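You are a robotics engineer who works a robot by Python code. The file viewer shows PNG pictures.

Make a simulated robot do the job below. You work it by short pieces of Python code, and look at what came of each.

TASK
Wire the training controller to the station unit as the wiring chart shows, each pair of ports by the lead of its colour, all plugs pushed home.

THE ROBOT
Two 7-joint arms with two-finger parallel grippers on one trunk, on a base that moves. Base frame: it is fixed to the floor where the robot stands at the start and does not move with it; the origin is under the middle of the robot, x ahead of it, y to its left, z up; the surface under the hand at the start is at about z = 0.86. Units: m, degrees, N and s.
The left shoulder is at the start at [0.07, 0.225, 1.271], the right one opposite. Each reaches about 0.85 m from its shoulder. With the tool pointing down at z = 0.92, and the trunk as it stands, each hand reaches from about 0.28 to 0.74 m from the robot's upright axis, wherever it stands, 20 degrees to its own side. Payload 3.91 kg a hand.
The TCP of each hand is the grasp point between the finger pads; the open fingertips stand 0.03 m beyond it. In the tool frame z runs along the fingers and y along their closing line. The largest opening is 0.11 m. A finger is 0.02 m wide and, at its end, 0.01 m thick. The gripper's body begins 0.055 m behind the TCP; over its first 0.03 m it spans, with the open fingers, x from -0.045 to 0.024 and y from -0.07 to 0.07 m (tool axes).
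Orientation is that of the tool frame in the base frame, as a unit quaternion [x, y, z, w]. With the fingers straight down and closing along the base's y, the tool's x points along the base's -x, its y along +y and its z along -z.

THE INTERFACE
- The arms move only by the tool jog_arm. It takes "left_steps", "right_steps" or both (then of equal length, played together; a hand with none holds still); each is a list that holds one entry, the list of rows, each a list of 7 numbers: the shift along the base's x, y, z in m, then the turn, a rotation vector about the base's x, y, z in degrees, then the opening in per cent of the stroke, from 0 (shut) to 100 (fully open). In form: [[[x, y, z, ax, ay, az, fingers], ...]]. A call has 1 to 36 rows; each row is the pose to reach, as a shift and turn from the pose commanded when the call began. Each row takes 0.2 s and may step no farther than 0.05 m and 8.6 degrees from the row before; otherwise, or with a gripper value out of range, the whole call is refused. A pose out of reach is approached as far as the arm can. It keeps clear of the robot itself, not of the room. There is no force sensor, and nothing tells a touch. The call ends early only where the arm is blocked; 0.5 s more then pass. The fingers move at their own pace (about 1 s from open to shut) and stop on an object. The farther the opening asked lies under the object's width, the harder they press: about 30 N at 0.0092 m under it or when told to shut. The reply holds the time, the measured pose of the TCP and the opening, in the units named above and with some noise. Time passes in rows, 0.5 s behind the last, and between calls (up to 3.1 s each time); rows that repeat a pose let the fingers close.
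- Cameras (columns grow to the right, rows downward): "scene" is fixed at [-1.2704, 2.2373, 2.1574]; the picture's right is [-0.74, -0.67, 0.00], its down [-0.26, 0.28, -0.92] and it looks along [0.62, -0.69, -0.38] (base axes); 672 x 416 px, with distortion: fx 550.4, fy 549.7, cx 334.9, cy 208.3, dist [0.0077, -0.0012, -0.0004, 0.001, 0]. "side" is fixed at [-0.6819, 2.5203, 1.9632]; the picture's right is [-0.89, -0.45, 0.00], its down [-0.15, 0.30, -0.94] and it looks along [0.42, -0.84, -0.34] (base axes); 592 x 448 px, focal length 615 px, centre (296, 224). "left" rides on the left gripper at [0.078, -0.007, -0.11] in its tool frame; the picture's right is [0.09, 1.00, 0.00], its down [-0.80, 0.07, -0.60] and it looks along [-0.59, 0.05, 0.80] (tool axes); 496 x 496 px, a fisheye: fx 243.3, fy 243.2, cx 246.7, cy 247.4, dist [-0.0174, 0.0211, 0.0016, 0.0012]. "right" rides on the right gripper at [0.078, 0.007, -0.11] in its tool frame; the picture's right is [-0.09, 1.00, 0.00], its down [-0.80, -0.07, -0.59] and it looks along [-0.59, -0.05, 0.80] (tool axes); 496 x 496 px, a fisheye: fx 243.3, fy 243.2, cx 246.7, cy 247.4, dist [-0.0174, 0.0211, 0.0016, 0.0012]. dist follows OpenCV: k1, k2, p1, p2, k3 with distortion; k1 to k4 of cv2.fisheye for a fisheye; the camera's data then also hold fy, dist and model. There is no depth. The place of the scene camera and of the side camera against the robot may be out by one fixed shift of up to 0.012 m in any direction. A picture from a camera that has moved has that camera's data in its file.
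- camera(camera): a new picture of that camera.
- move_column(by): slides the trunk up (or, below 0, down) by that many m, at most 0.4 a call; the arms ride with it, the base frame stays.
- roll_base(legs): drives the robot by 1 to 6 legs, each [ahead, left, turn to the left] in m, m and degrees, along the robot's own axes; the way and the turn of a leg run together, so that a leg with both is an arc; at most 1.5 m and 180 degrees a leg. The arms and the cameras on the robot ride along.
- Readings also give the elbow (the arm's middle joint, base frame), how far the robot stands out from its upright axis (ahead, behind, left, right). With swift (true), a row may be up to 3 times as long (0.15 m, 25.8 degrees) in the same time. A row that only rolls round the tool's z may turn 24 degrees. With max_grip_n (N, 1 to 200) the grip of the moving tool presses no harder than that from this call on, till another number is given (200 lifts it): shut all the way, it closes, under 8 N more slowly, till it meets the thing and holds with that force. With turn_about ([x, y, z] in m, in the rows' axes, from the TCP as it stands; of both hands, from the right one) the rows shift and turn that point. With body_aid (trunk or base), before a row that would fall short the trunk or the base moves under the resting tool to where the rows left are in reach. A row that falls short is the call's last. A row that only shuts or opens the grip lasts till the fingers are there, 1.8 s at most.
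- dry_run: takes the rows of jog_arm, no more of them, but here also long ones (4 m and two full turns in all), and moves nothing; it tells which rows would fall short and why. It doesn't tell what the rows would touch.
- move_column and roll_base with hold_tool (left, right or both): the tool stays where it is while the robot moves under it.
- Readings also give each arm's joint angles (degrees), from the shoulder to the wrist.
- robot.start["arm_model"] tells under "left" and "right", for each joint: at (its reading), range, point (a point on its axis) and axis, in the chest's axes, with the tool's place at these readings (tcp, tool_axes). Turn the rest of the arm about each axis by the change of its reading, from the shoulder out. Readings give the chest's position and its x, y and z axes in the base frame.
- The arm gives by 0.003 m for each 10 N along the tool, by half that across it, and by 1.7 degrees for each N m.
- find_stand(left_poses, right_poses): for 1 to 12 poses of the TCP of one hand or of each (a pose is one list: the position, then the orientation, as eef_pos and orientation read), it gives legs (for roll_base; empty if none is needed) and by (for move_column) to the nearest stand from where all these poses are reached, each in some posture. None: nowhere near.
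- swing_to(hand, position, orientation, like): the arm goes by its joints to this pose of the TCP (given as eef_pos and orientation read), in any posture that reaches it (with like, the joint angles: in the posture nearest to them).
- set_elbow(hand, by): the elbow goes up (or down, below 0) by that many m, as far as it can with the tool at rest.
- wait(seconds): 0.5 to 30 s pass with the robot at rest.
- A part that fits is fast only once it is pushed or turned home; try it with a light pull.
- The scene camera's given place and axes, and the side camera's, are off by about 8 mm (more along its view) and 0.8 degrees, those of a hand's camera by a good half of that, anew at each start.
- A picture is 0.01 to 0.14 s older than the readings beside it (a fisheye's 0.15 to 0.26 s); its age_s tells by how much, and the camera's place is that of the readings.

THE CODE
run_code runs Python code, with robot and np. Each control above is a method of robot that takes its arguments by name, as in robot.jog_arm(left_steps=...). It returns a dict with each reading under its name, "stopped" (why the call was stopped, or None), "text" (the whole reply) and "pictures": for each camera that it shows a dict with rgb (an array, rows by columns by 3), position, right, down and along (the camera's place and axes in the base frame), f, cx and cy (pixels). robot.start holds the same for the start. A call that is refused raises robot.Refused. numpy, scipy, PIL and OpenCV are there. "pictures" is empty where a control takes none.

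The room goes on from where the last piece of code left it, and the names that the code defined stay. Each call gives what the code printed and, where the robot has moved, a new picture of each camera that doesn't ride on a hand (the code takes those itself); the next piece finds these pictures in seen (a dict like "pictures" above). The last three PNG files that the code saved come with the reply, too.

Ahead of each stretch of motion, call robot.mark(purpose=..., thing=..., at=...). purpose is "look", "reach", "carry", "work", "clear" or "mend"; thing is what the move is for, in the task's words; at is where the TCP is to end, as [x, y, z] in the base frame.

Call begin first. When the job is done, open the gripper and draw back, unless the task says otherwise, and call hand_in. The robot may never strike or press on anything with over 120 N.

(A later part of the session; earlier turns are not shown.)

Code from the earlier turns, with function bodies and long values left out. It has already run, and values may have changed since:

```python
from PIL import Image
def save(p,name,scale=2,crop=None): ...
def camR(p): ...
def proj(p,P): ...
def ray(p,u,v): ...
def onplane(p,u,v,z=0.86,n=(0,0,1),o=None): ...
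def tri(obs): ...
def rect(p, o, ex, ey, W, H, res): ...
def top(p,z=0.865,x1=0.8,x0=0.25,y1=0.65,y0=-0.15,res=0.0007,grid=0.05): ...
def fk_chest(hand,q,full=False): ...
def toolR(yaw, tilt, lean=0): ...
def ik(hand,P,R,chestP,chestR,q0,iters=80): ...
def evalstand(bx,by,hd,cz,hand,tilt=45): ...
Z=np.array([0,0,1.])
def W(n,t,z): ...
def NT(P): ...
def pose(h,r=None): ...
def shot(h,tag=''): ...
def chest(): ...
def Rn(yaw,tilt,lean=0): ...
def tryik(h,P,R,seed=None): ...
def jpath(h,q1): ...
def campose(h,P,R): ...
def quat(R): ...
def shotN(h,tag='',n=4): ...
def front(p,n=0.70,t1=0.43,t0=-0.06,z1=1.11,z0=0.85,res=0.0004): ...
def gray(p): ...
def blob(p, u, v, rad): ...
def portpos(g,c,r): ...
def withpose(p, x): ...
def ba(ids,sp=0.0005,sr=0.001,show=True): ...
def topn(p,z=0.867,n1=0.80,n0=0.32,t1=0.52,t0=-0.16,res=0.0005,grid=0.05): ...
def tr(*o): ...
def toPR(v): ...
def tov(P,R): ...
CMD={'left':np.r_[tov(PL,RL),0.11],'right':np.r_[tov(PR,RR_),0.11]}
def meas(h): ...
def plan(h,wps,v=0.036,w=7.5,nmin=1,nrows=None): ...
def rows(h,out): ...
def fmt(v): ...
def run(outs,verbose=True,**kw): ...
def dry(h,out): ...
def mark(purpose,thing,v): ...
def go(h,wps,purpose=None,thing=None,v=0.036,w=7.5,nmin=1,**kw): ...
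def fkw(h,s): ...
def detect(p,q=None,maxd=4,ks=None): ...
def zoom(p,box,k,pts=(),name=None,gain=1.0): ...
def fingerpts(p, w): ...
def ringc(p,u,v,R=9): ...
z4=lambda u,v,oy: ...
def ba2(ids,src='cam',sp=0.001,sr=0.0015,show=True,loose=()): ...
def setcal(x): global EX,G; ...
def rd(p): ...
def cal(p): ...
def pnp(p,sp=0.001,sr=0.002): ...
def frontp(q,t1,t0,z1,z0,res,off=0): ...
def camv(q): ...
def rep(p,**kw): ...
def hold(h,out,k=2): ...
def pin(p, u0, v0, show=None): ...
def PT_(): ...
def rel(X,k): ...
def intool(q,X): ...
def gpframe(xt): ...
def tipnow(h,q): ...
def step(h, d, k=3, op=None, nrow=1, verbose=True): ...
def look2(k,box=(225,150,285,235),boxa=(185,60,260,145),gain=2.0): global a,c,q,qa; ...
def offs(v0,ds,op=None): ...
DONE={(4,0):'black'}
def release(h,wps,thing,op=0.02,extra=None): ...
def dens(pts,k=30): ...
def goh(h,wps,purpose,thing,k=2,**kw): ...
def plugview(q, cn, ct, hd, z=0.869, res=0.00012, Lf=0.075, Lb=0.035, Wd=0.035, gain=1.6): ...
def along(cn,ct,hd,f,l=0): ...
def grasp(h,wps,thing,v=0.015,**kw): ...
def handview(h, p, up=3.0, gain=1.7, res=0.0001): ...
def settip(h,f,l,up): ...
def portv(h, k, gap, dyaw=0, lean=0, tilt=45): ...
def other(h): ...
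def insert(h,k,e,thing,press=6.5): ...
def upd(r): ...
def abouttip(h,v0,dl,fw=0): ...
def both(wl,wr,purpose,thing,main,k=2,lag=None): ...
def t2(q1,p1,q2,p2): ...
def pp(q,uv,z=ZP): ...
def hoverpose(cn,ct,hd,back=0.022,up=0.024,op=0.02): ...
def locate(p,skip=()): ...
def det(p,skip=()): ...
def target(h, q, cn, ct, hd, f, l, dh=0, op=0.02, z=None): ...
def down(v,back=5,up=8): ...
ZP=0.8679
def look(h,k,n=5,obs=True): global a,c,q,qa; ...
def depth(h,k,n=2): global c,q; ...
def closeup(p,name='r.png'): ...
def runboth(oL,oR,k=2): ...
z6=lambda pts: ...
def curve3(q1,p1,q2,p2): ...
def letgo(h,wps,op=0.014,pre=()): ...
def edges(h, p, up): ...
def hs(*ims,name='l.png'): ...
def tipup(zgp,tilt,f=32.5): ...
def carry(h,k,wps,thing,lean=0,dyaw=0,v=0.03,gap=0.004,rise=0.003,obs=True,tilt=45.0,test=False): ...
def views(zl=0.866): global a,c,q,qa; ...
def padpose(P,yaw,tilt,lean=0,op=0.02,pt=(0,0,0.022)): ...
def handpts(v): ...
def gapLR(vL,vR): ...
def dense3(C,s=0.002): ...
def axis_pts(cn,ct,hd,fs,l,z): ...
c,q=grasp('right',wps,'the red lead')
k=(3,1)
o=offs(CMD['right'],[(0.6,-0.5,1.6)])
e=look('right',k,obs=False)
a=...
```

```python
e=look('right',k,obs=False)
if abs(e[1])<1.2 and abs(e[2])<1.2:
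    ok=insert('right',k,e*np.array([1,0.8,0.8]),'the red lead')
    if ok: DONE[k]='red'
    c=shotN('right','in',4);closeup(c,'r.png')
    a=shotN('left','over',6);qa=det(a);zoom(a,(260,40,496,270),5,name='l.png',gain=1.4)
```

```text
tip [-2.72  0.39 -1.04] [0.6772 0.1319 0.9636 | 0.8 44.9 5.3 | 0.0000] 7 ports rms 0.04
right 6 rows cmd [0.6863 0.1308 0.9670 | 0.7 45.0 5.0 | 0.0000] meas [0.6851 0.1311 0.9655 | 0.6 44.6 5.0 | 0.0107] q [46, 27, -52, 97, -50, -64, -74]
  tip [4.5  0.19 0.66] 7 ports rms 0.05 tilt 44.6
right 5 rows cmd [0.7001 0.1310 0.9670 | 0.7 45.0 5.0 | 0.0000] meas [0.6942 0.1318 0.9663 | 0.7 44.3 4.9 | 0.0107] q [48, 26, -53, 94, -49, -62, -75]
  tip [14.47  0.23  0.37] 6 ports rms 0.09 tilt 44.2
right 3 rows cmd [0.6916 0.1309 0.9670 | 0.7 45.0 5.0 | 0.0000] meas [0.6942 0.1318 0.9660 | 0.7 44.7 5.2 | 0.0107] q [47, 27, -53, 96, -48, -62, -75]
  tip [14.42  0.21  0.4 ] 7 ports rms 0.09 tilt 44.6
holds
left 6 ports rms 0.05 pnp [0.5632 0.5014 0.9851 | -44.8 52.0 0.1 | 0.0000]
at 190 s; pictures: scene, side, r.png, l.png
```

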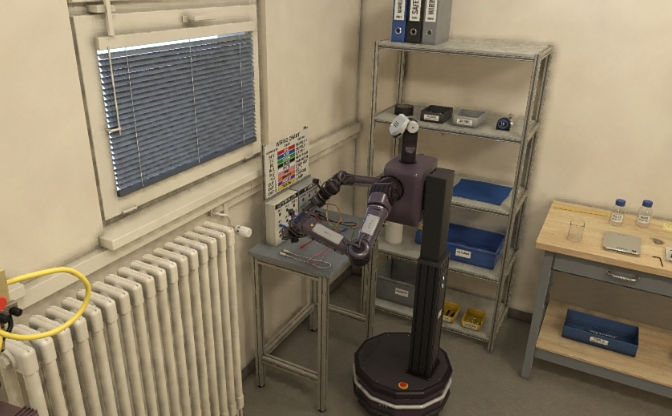

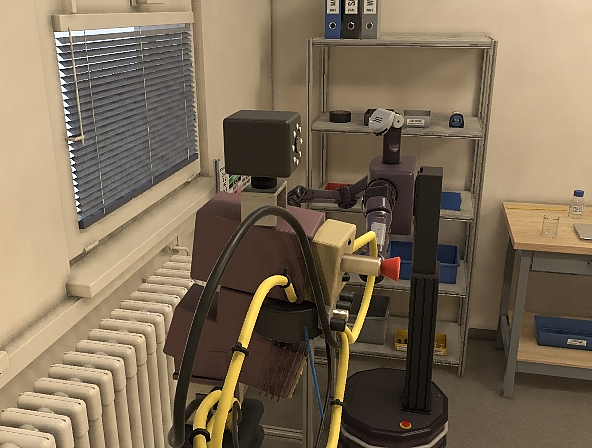

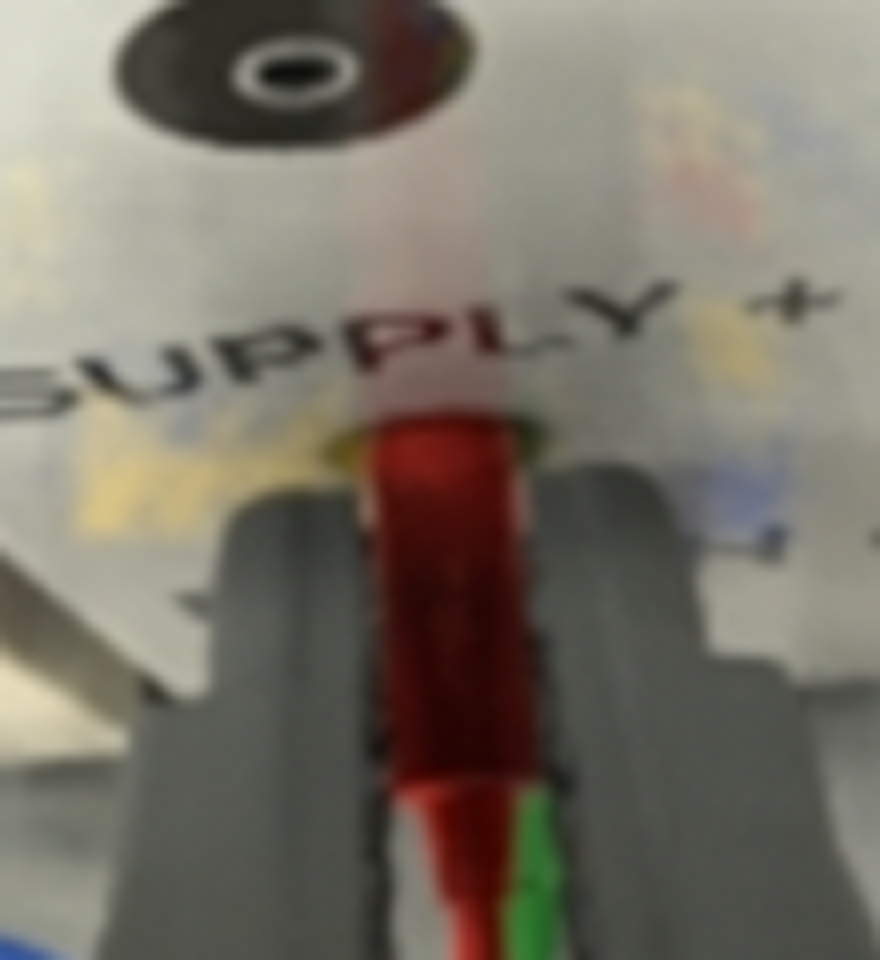

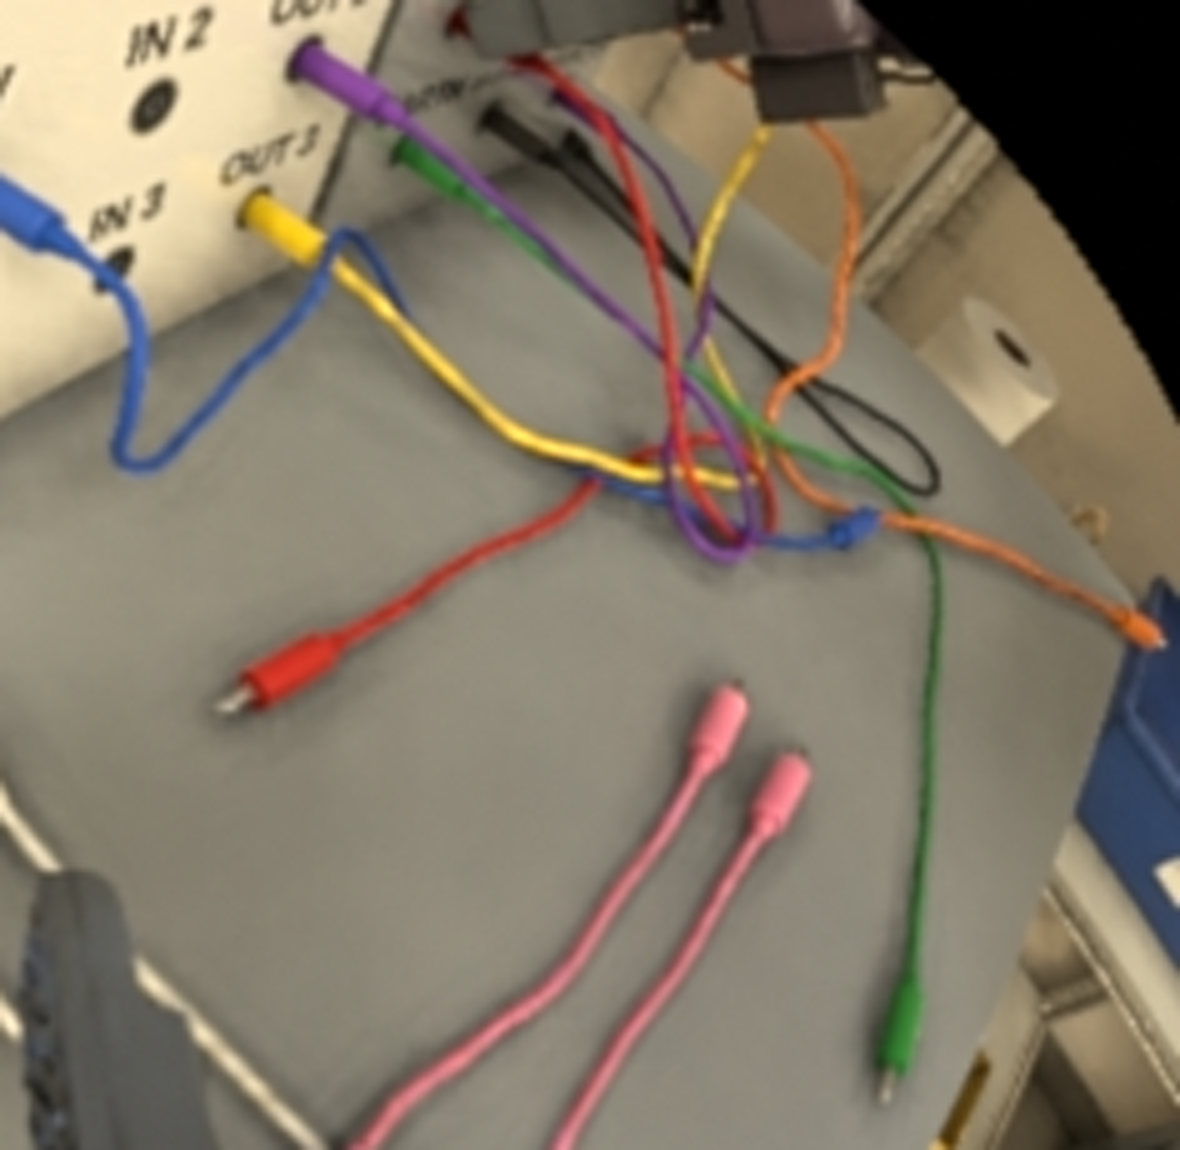

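```python
print('blueB',pp(qa,((260+875/5)*2,(40+517/5)*2)),pp(qa,((260+838/5)*2,(40+535/5)*2)))
A=topn(qa,n1=0.72,n0=0.30,t1=0.42,t0=-0.16,res=0.0005);Image.fromarray(np.clip(A*1.5,0,255).astype(np.uint8)).save('l.png')
WR=[0.52,-0.03,0.985,55,52,0,0.02]
oR=release('right',[[0.61,0.09,1.03,12,46,4,0.02],[0.55,0.02,1.02,38,50,0,0.02],WR],'the red lead')
print(len(oR),dry('right',oR));tryik('right',*toPR(WR),seed=[34,78,-50,94,-36,25,-129])
```

```text
blueB [0.4914275  0.03676658 0.869     ] [0.49925745 0.07303612 0.869     ]
14 every row is in reach
right [  25   92  -47  123  -23   12 -114] err 0.0000 margin 21 elbow [ 0.15 -0.34  1.27]
at 190 s; pictures: scene, side, l.png
```

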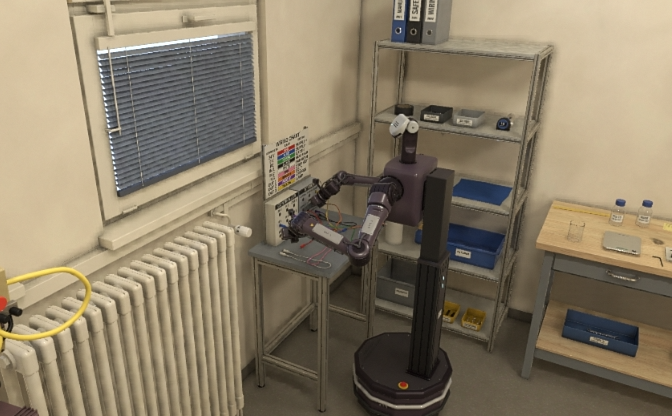

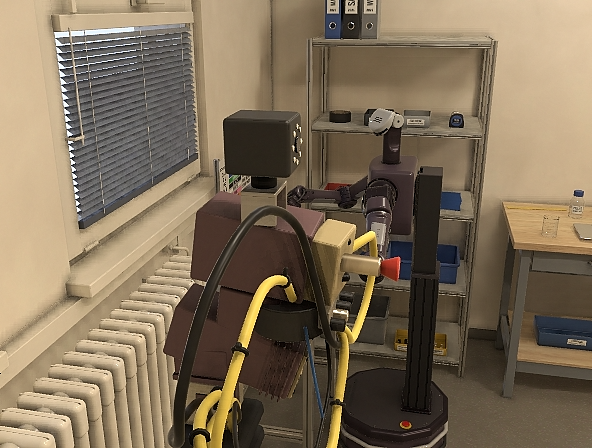

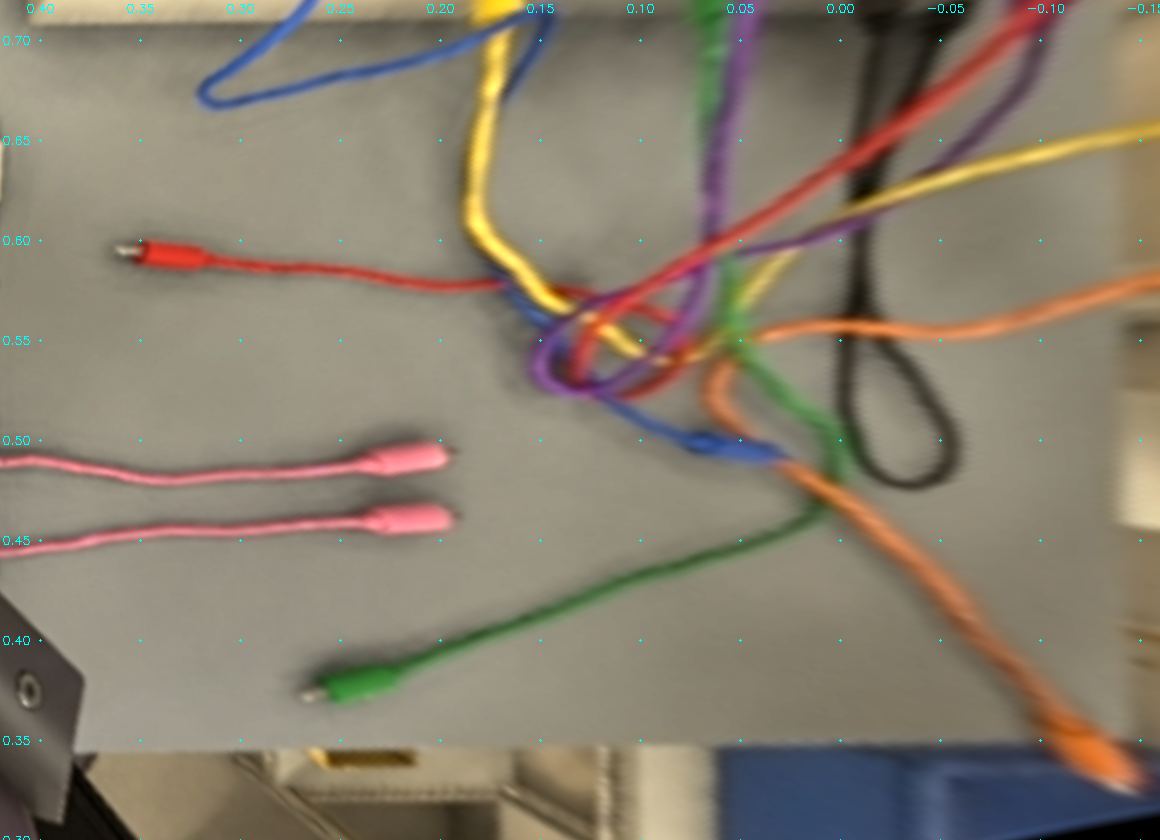

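```python
hv=hoverpose(0.497,0.058,-100,back=0.03,up=0.036,op=0.019)
oL=plan('left',[[0.535,0.35,0.985,-68,50,0,0.02],[0.51,0.19,0.965,-93,46,0,0.02],hv])
oLd=np.vstack([[CMD['left']]*8,oL])
n=max(len(oLd),len(oR));print(len(oL),[float(round(gapLR(oLd[min(i,len(oLd)-1)],oR[min(i,len(oR)-1)]),2)) for i in range(n)],dry('left',oL))
mark('clear','the red lead',oR[7]);run({'right':oR[:8]})
mark('reach','the blue lead',oL[-1]);runboth(oL,oR[8:])
views()
hs(plugview(qa,0.497,0.058,-100,z=ZP,Lf=0.05),name='p.png')
```

```text
14 [0.29, 0.29, 0.29, 0.29, 0.29, 0.31, 0.35, 0.38, 0.38, 0.36, 0.35, 0.34, 0.32, 0.29, 0.26, 0.23, 0.2, 0.17, 0.14, 0.12, 0.11, 0.11] left hand would fall short: row 12, 13, 14 (row 12: the arm would meet the other arm; short by 0.01 m and 1.0 degrees; the last pose is in reach with the trunk moved by 0.05 m; with body_aid the robot looks for a place from which the rows are in reach)
right 8 rows cmd [0.5890 0.0694 1.0289 | 19.1 47.0 2.8 | 0.0200] meas [0.5898 0.0682 1.0307 | 19.1 46.8 2.6 | 0.0197] q [35, 45, -32, 124, -71, -47, -72]
left 16 rows cmd [0.5022 0.0875 0.9020 | -100.0 45.0 0.0 | 0.0190] meas [0.5029 0.0866 0.9039 | -99.8 44.9 -0.0 | 0.0196] q [50, 22, -63, 87, -65, -3, -143]
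right 16 rows cmd [0.5200 -0.0300 0.9850 | 55.0 52.0 0.0 | 0.0200] meas [0.5196 -0.0291 0.9864 | 54.8 52.1 0.1 | 0.0197] q [-11, 96, -14, 124, -17, 12, -111]
left 0 ports rms 0.00 pnp [0.5030 0.0866 0.9039 | -99.9 44.9 -0.1 | 0.0000]
right 5 ports rms 0.05 pnp [0.5202 -0.0317 0.9858 | 54.8 52.1 0.1 | 0.0000]
at 196 s; pictures: scene, side, l.png, r.png, p.png
```

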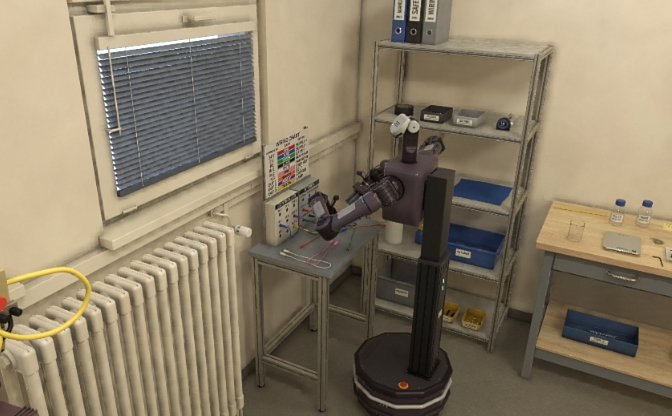

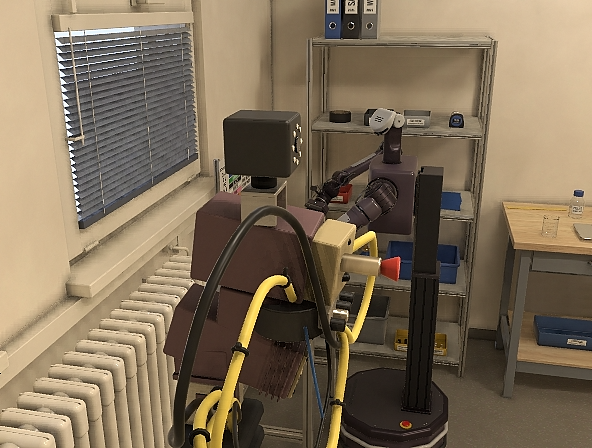

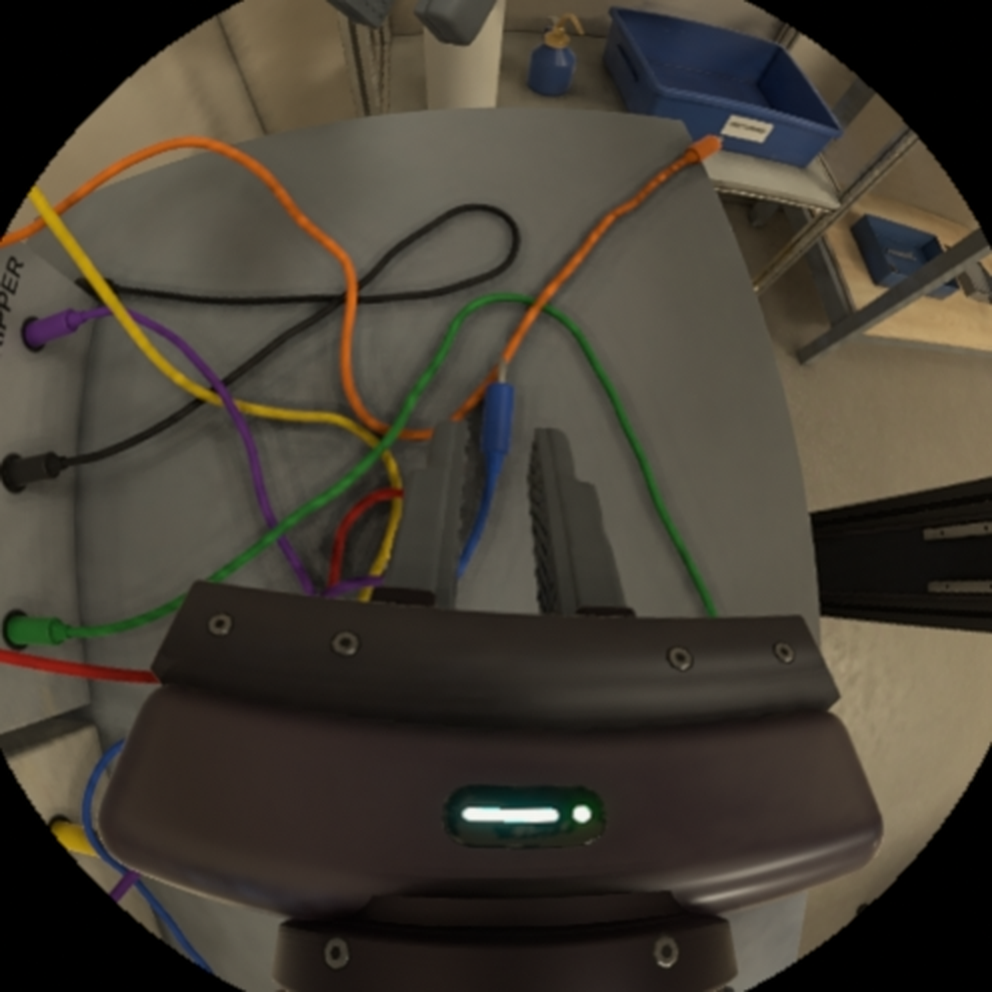

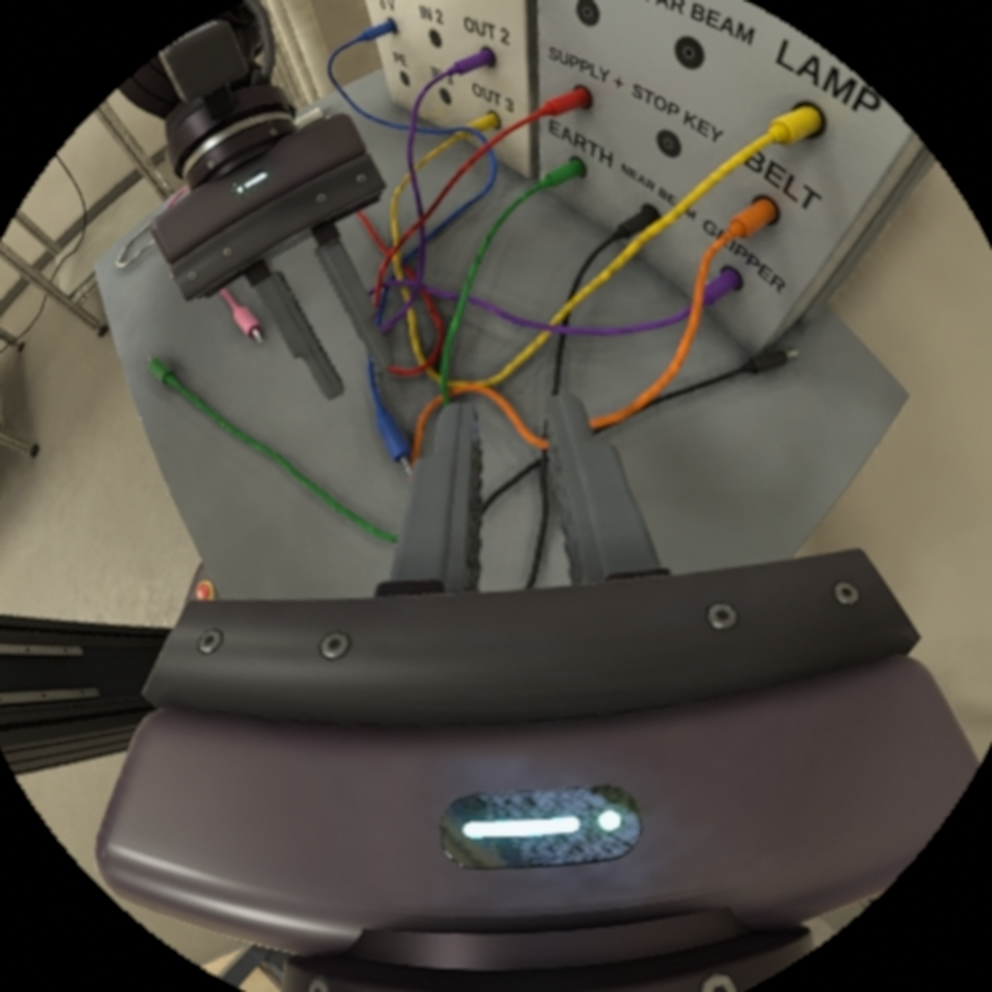

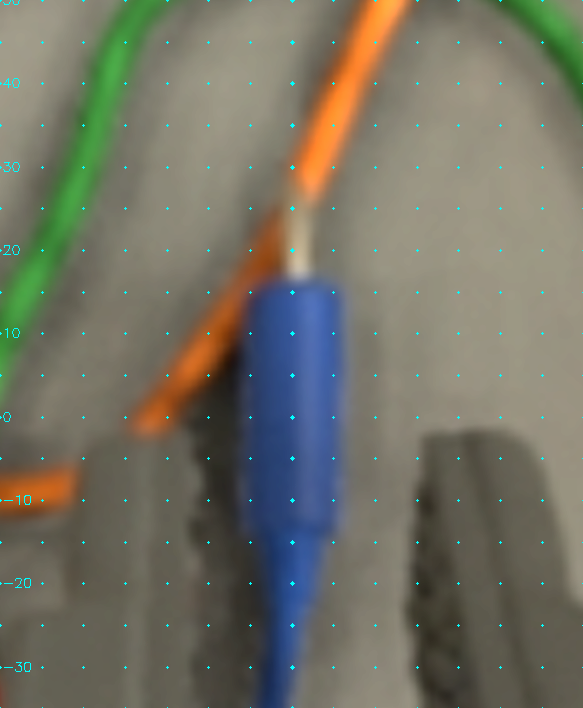

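```python
hd=-100
pts=proj(q,axis_pts(0.497,0.058,hd,[-22,-13.2,15.2,28.4],-0.1,ZP))
X=axis_pts(0.497,0.058,hd,[0],0,ZP)[0];print(16*(proj(q,X+0.001*Z)-proj(q,X)))
A=zoom(c,(175,195,220,245),16,pts,gain=1.3)
B=zoom(c,(165,60,275,215),6,gain=1.3)
hs(A,B,name='r.png')
print(t2(qa,(503,363),q,(411,472)),t2(qa,(499,384),q,(402,456)),t2(qa,(496,450),q,(384,419)))
```

```text
[-3.50206497 -5.00801007]
(array([0.4918, 0.0329, 0.8679]), np.float64(0.2)) (array([0.4941, 0.0433, 0.8699]), np.float64(0.8)) (array([0.4988, 0.0711, 0.8684]), np.float64(0.3))
at 196 s; pictures: r.png
```

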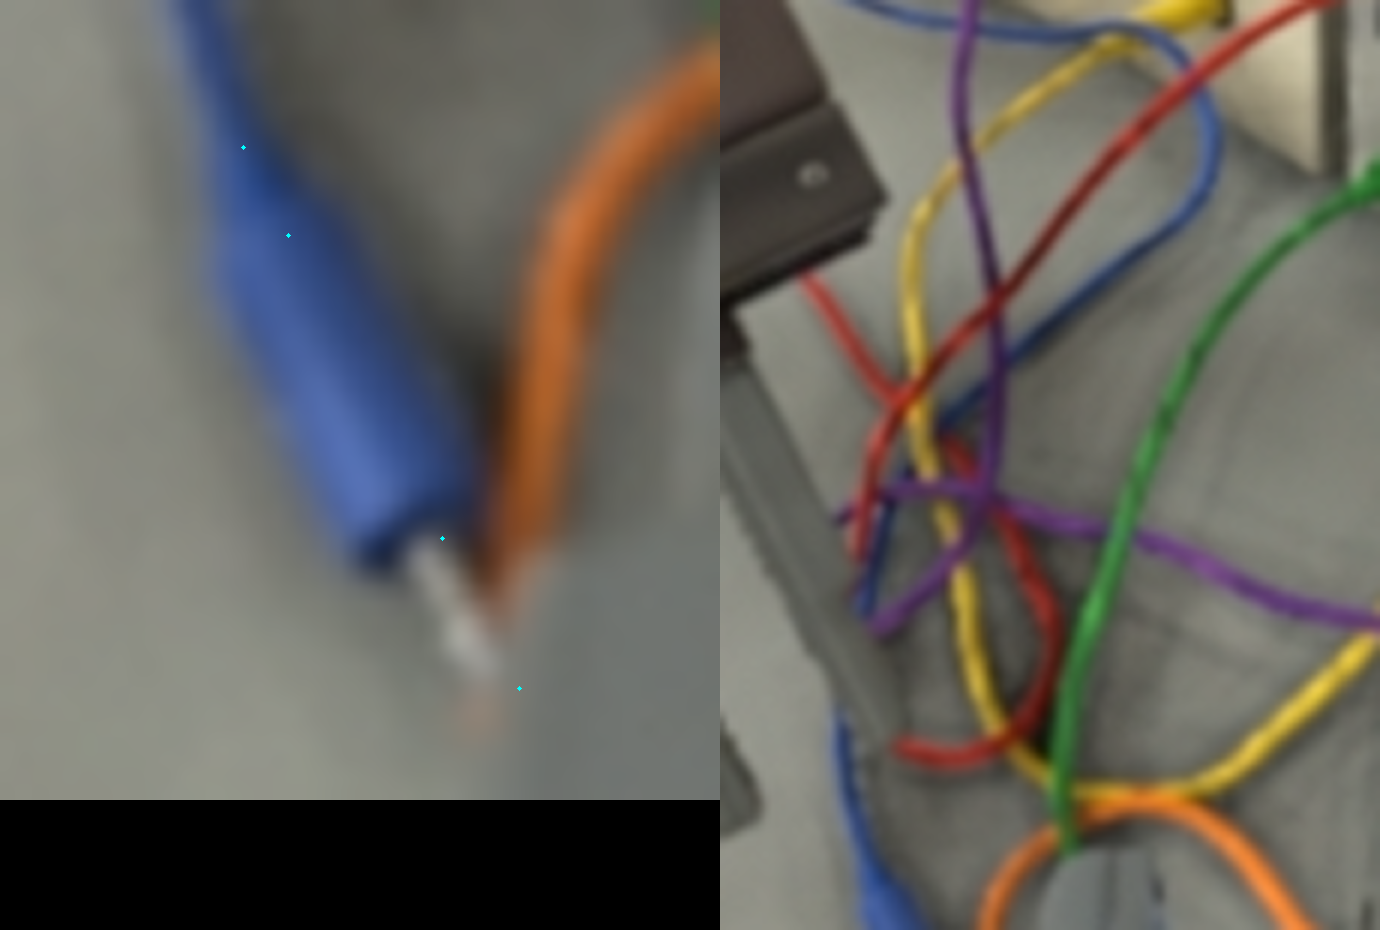

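```python
v=target('left',qa,0.497,0.058,-100,27.0,0.0,-1,op=0.015,z=0.8655);print(fmt(v))
wps=down(v,back=8,up=5);o=plan('left',wps,v=0.015,nmin=4);print(dry('left',o))
a,qa=grasp('left',wps,'the blue lead')
hs(handview('left',a,1.8),name='r.png');save(a,'l.png')
```

```text
[0.4975 0.0645 0.8655 | -101.0 45.0 0.0 | 0.0150]
every row is in reach
left 7 rows cmd [0.4975 0.0645 0.8655 | -101.0 45.0 0.0 | 0.0000] meas [0.4998 0.0635 0.8671 | -100.9 44.7 -0.0 | 0.0109] q [49, 18, -66, 80, -62, -4, -148]
left 0 ports rms 0.00 pnp [0.4998 0.0635 0.8671 | -100.9 44.7 -0.1 | 0.0000]
at 199 s; pictures: scene, side, r.png, l.png
```

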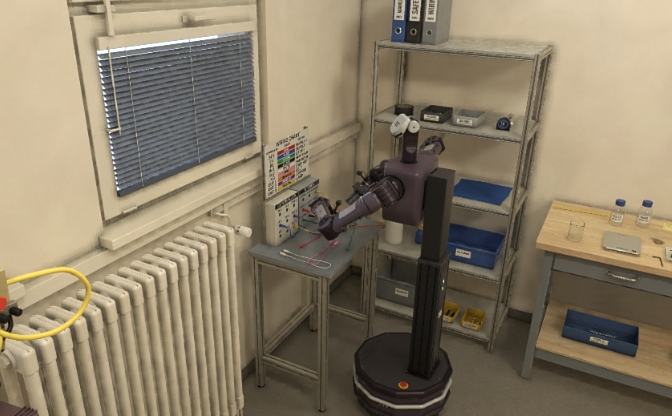

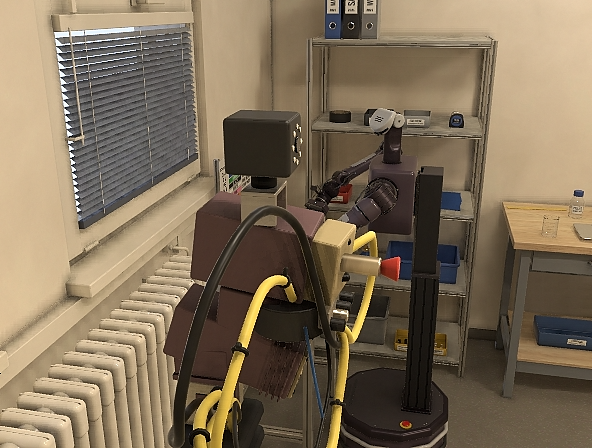

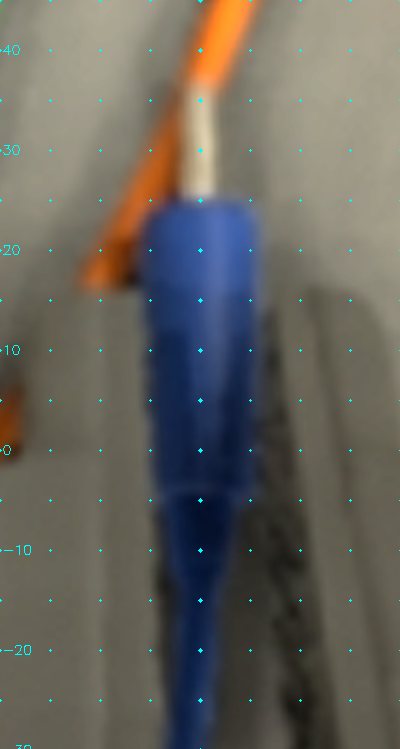

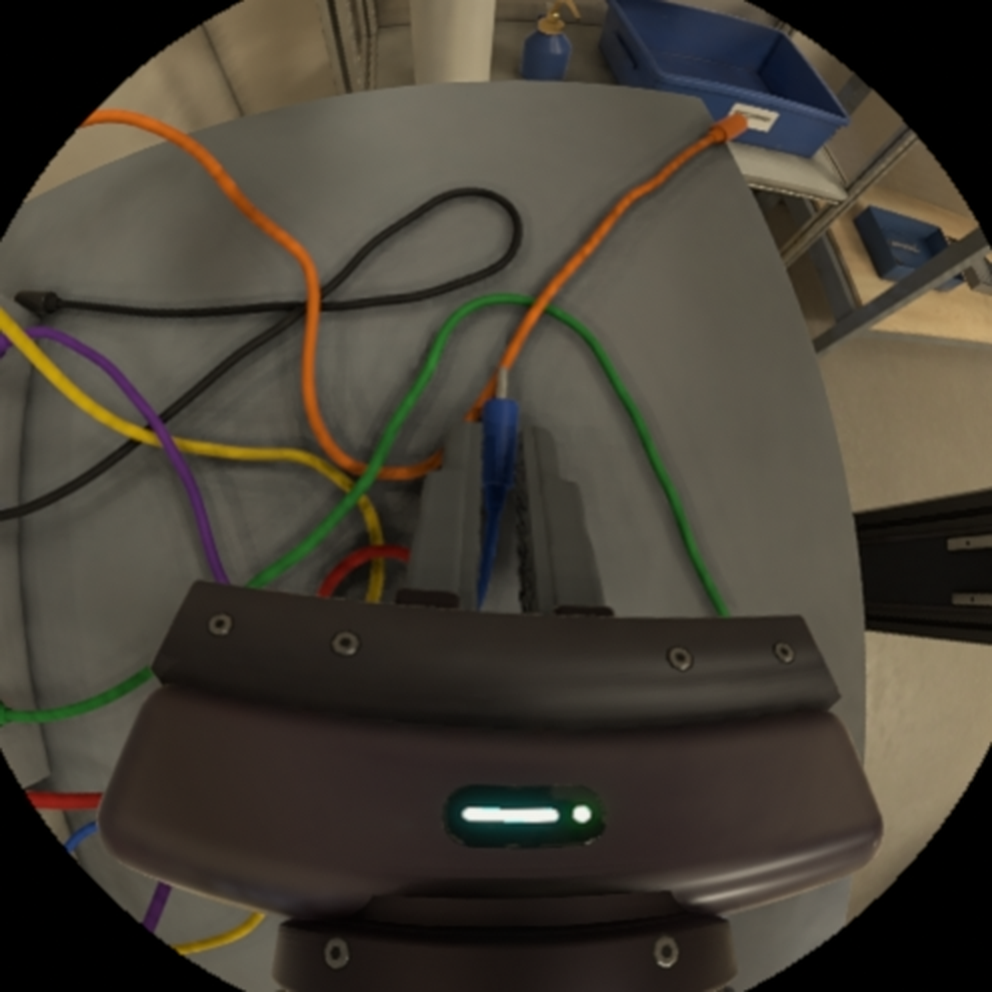

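```python
settip('left',37.1,0.1,1.8)
k=(3,2)
pv=portv('left',k,0.004,lean=-3)
oall=plan('left',[[0.497,0.068,0.895,-98,45,0,0],[0.505,0.09,0.965,-72,45,0,0],[0.555,0.118,1.015,-35,45,-2,0],[0.615,0.131,1.03,-8,45,-3,0],pv+[-0.02,0,0.003,0,0,0,0],pv],v=0.028)
print(len(oall),dry('left',np.vstack([oall,offs(pv,[(15,0,0),(34,0,0)])])),[float(round(gapLR(v_,CMD['right']),2)) for v_ in oall])
i1=int(np.argmax(oall[:,0]>0.555));print(i1,fmt(oall[i1]))
mark('carry','the blue lead',oall[-1]);run({'left':oall[:i1+1]})
views()
```

```text
17 every row is in reach [0.08, 0.09, 0.09, 0.08, 0.08, 0.08, 0.08, 0.09, 0.1, 0.11, 0.12, 0.12, 0.12, 0.11, 0.11, 0.12, 0.12]
10 [0.5650 0.1214 1.0194 | -29.3 45.0 -2.3 | 0.0000]
left 11 rows cmd [0.5650 0.1214 1.0194 | -29.3 45.0 -2.3 | 0.0000] meas [0.5640 0.1199 1.0205 | -29.4 44.8 -2.0 | 0.0108] q [50, 18, -54, 111, -76, -59, -65]
left 7 ports rms 0.04 pnp [0.5641 0.1193 1.0209 | -29.5 44.8 -2.1 | 0.0000]
right 4 ports rms 0.03 pnp [0.5199 -0.0308 0.9857 | 54.9 52.1 0.1 | 0.0000]
at 203 s; pictures: scene, side, l.png, r.png
```

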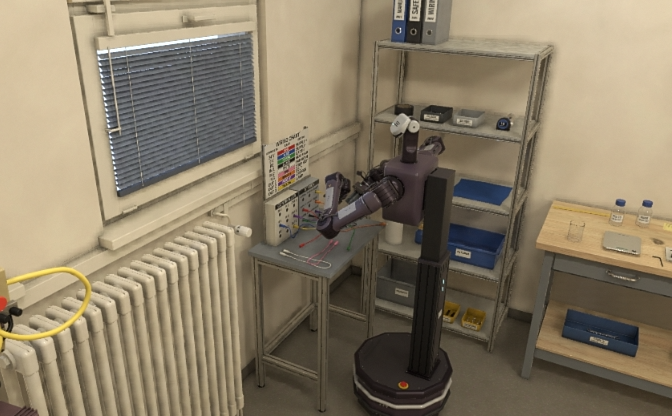

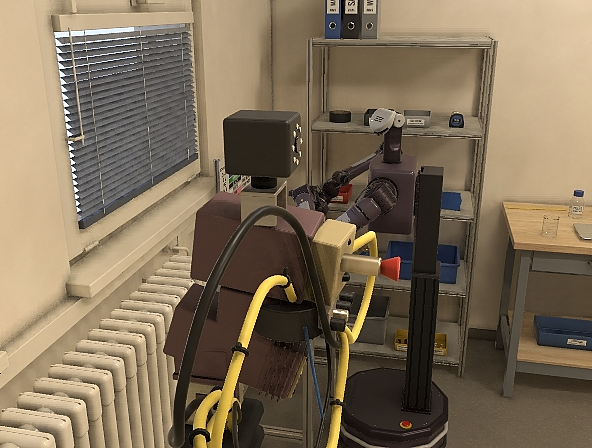

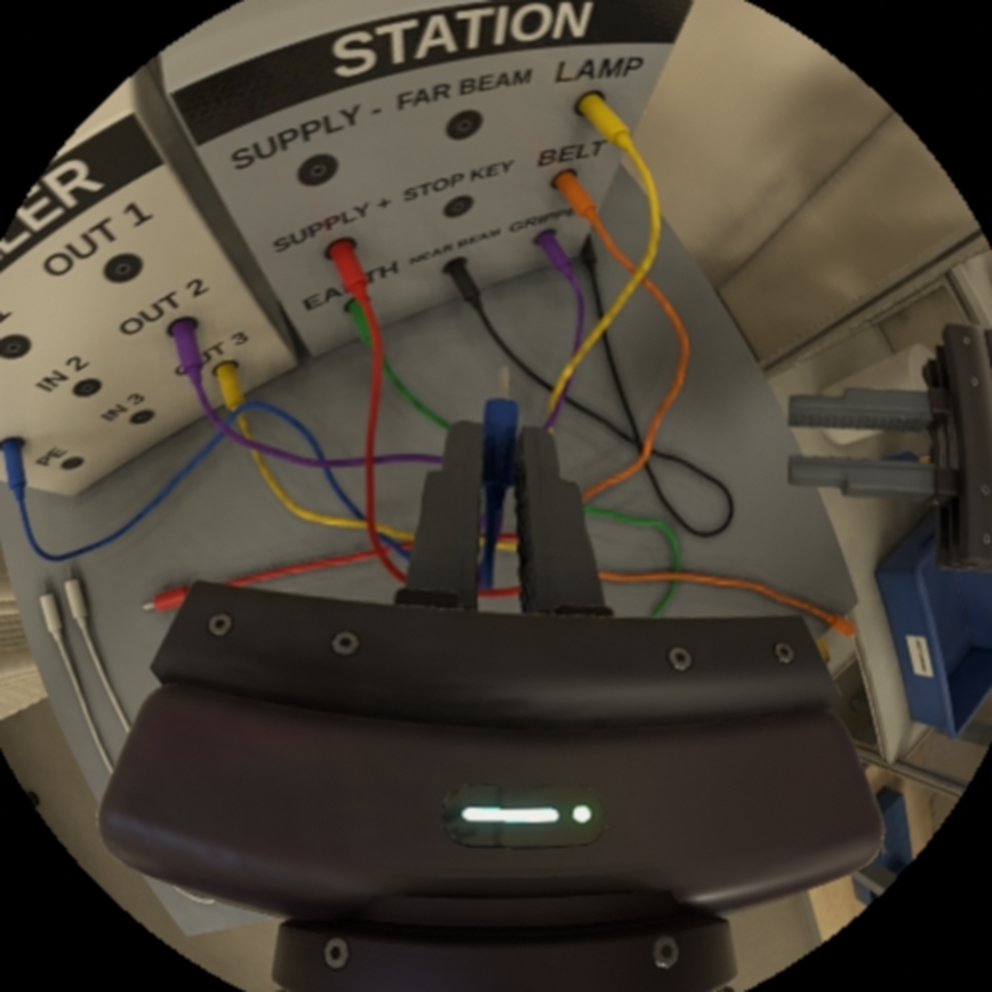

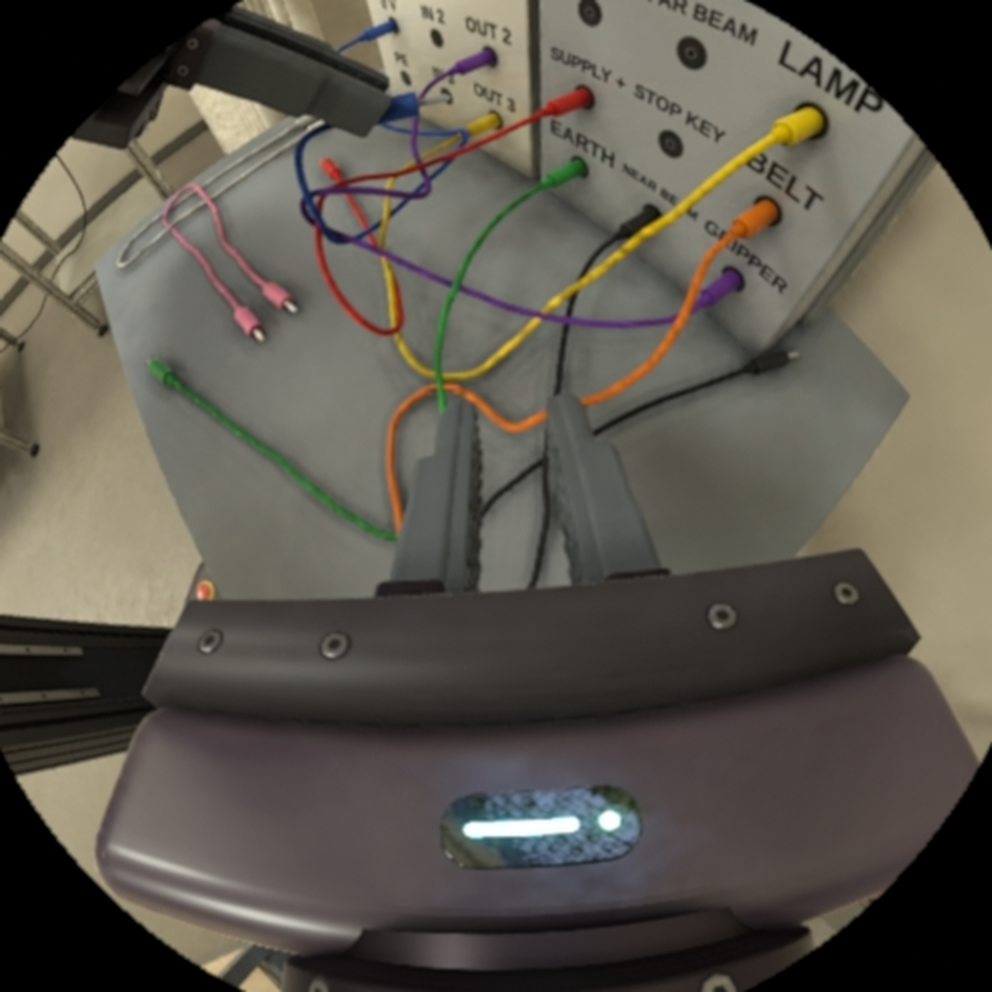

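```python
run({'left':hold('left',oall[i1+1:],2)});e=look('left',k);save(a,'l.png');print(e)
```

```text
left 8 rows cmd [0.6722 0.1314 1.0249 | 0.7 45.0 -3.0 | 0.0000] meas [0.6725 0.1285 1.0265 | 0.6 44.8 -2.9 | 0.0108] q [80, 8, -80, 83, -77, -52, -25]
tip [-3.11 -2.11  2.16] [0.6732 0.1293 1.0272 | 0.7 44.8 -2.8 | 0.0000] 6 ports rms 0.10
obs box 249 0 4 ports rms 0.04 1 mm up = px [ 0.4 -7.9]
[-3.11 -2.11  2.16]
at 207 s; pictures: scene, side, r.png, l.png
```

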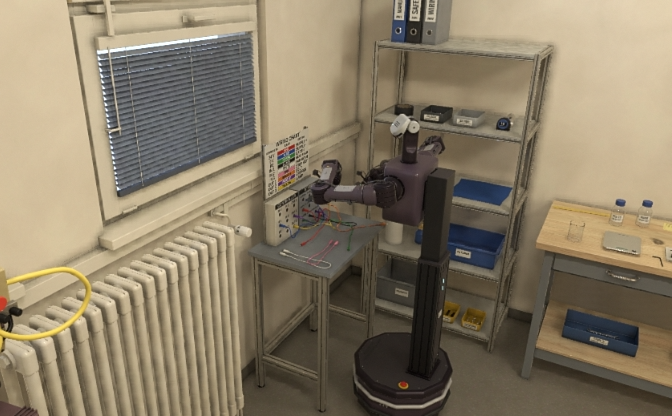

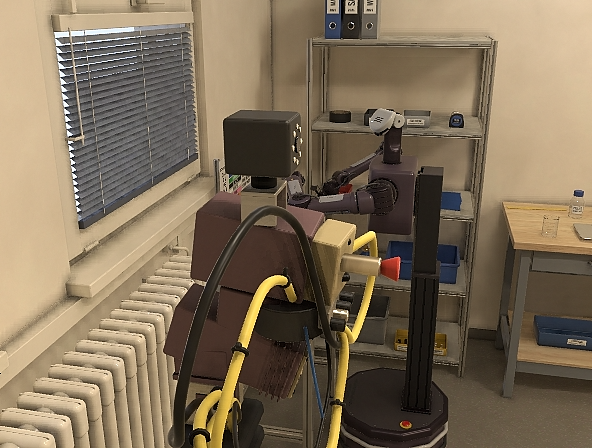

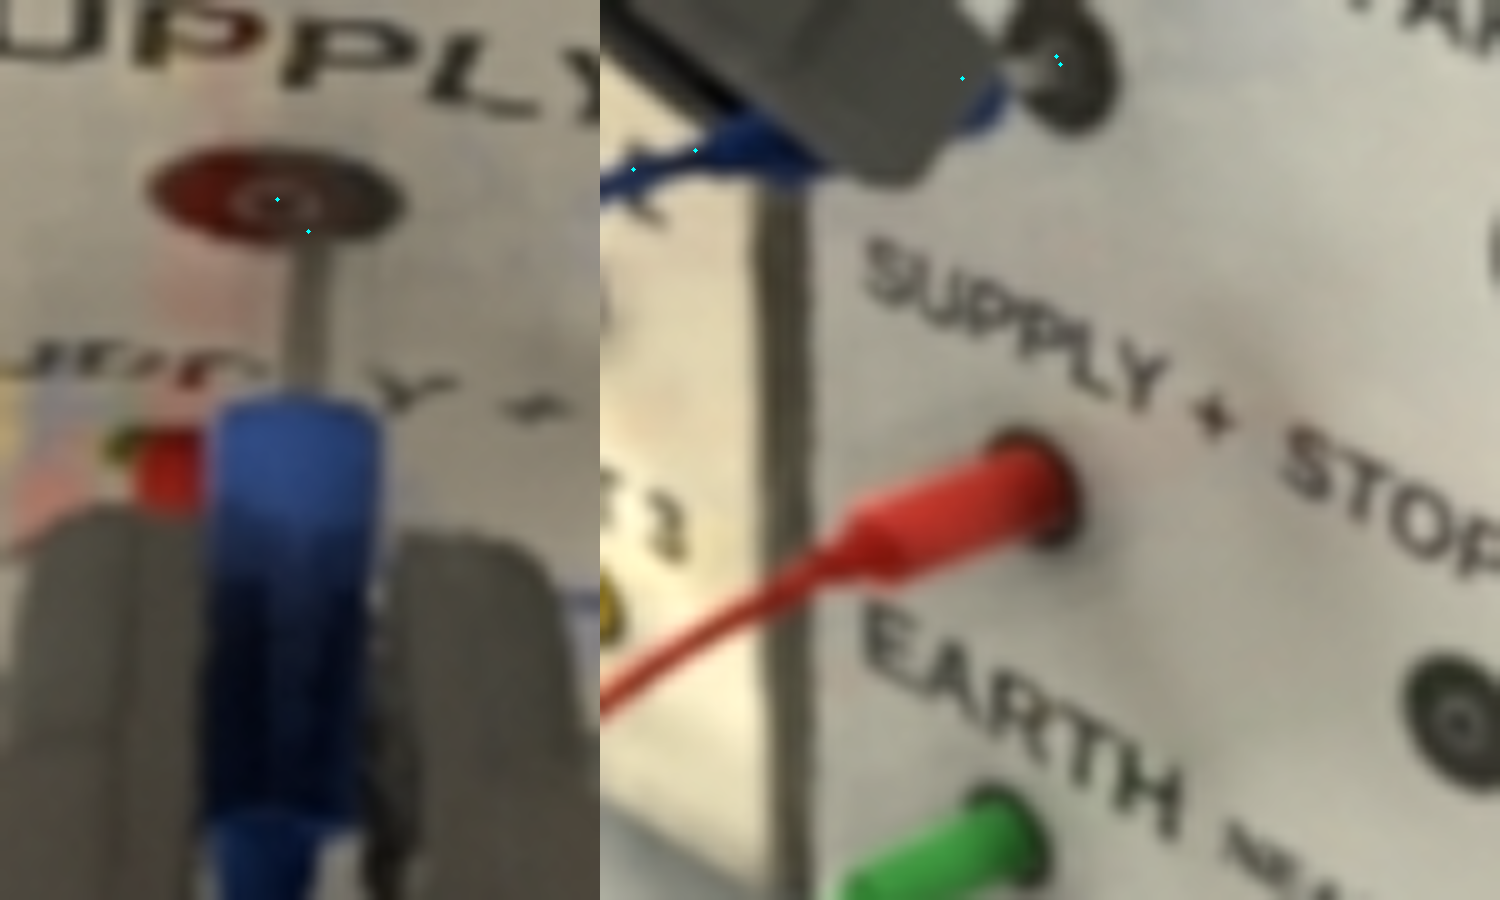

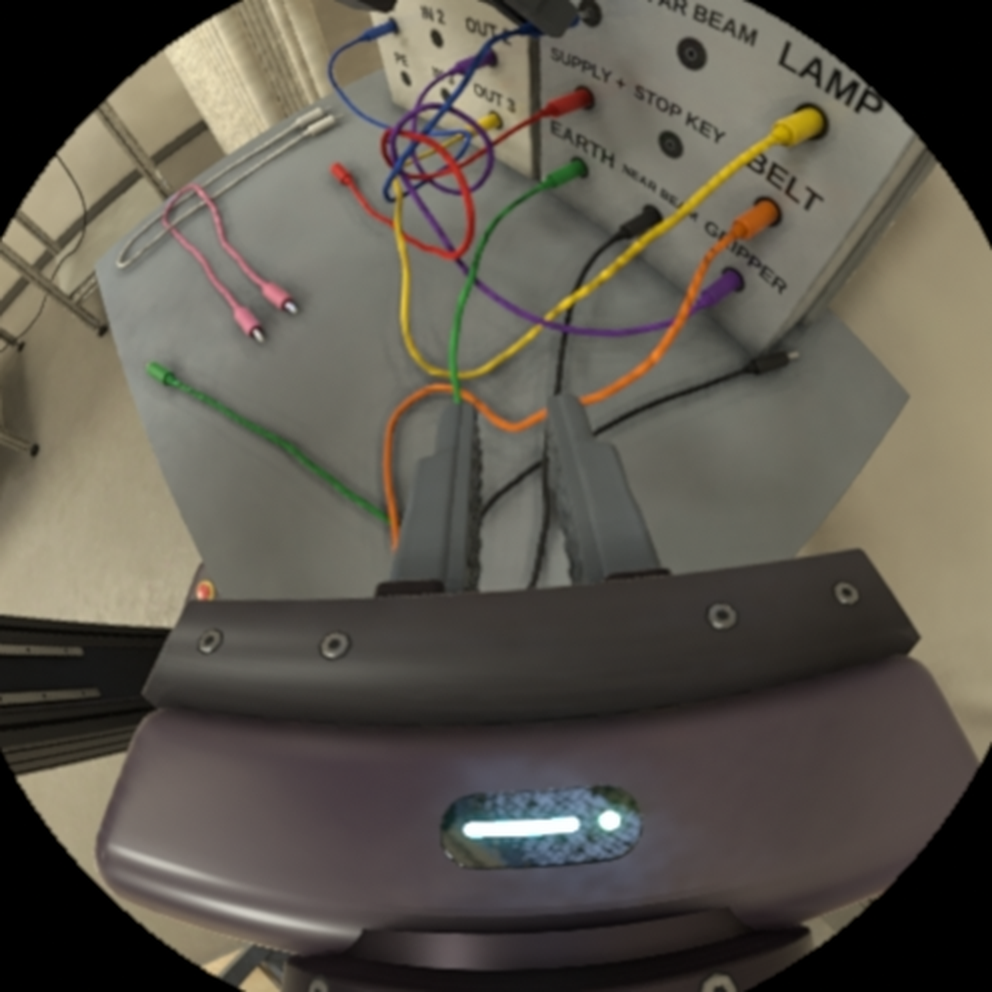

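```python
e=look('left',k,obs=False)
o=offs(CMD['left'],[(-e[0]-2.6,-e[1],-e[2])]);mark('work','the blue lead',offs(o[0],[(16.9,0,0)])[0]);run({'left':hold('left',o,2)})
e=look('left',k,obs=True)
```

```text
tip [-3.11 -2.11  2.16] [0.6732 0.1293 1.0272 | 0.7 44.8 -2.8 | 0.0000] 6 ports rms 0.09
left 3 rows cmd [0.6727 0.1335 1.0227 | 0.7 45.0 -3.0 | 0.0000] meas [0.6733 0.1325 1.0229 | 0.6 44.8 -3.0 | 0.0108] q [80, 8, -80, 83, -76, -53, -25]
tip [-2.99  0.1  -0.65] [0.6732 0.1315 1.0244 | 0.6 44.7 -2.9 | 0.0000] 6 ports rms 0.09
obs box 249 0 4 ports rms 0.03 1 mm up = px [ 0.4 -7.8]
at 208 s; pictures: scene, side, r.png
```

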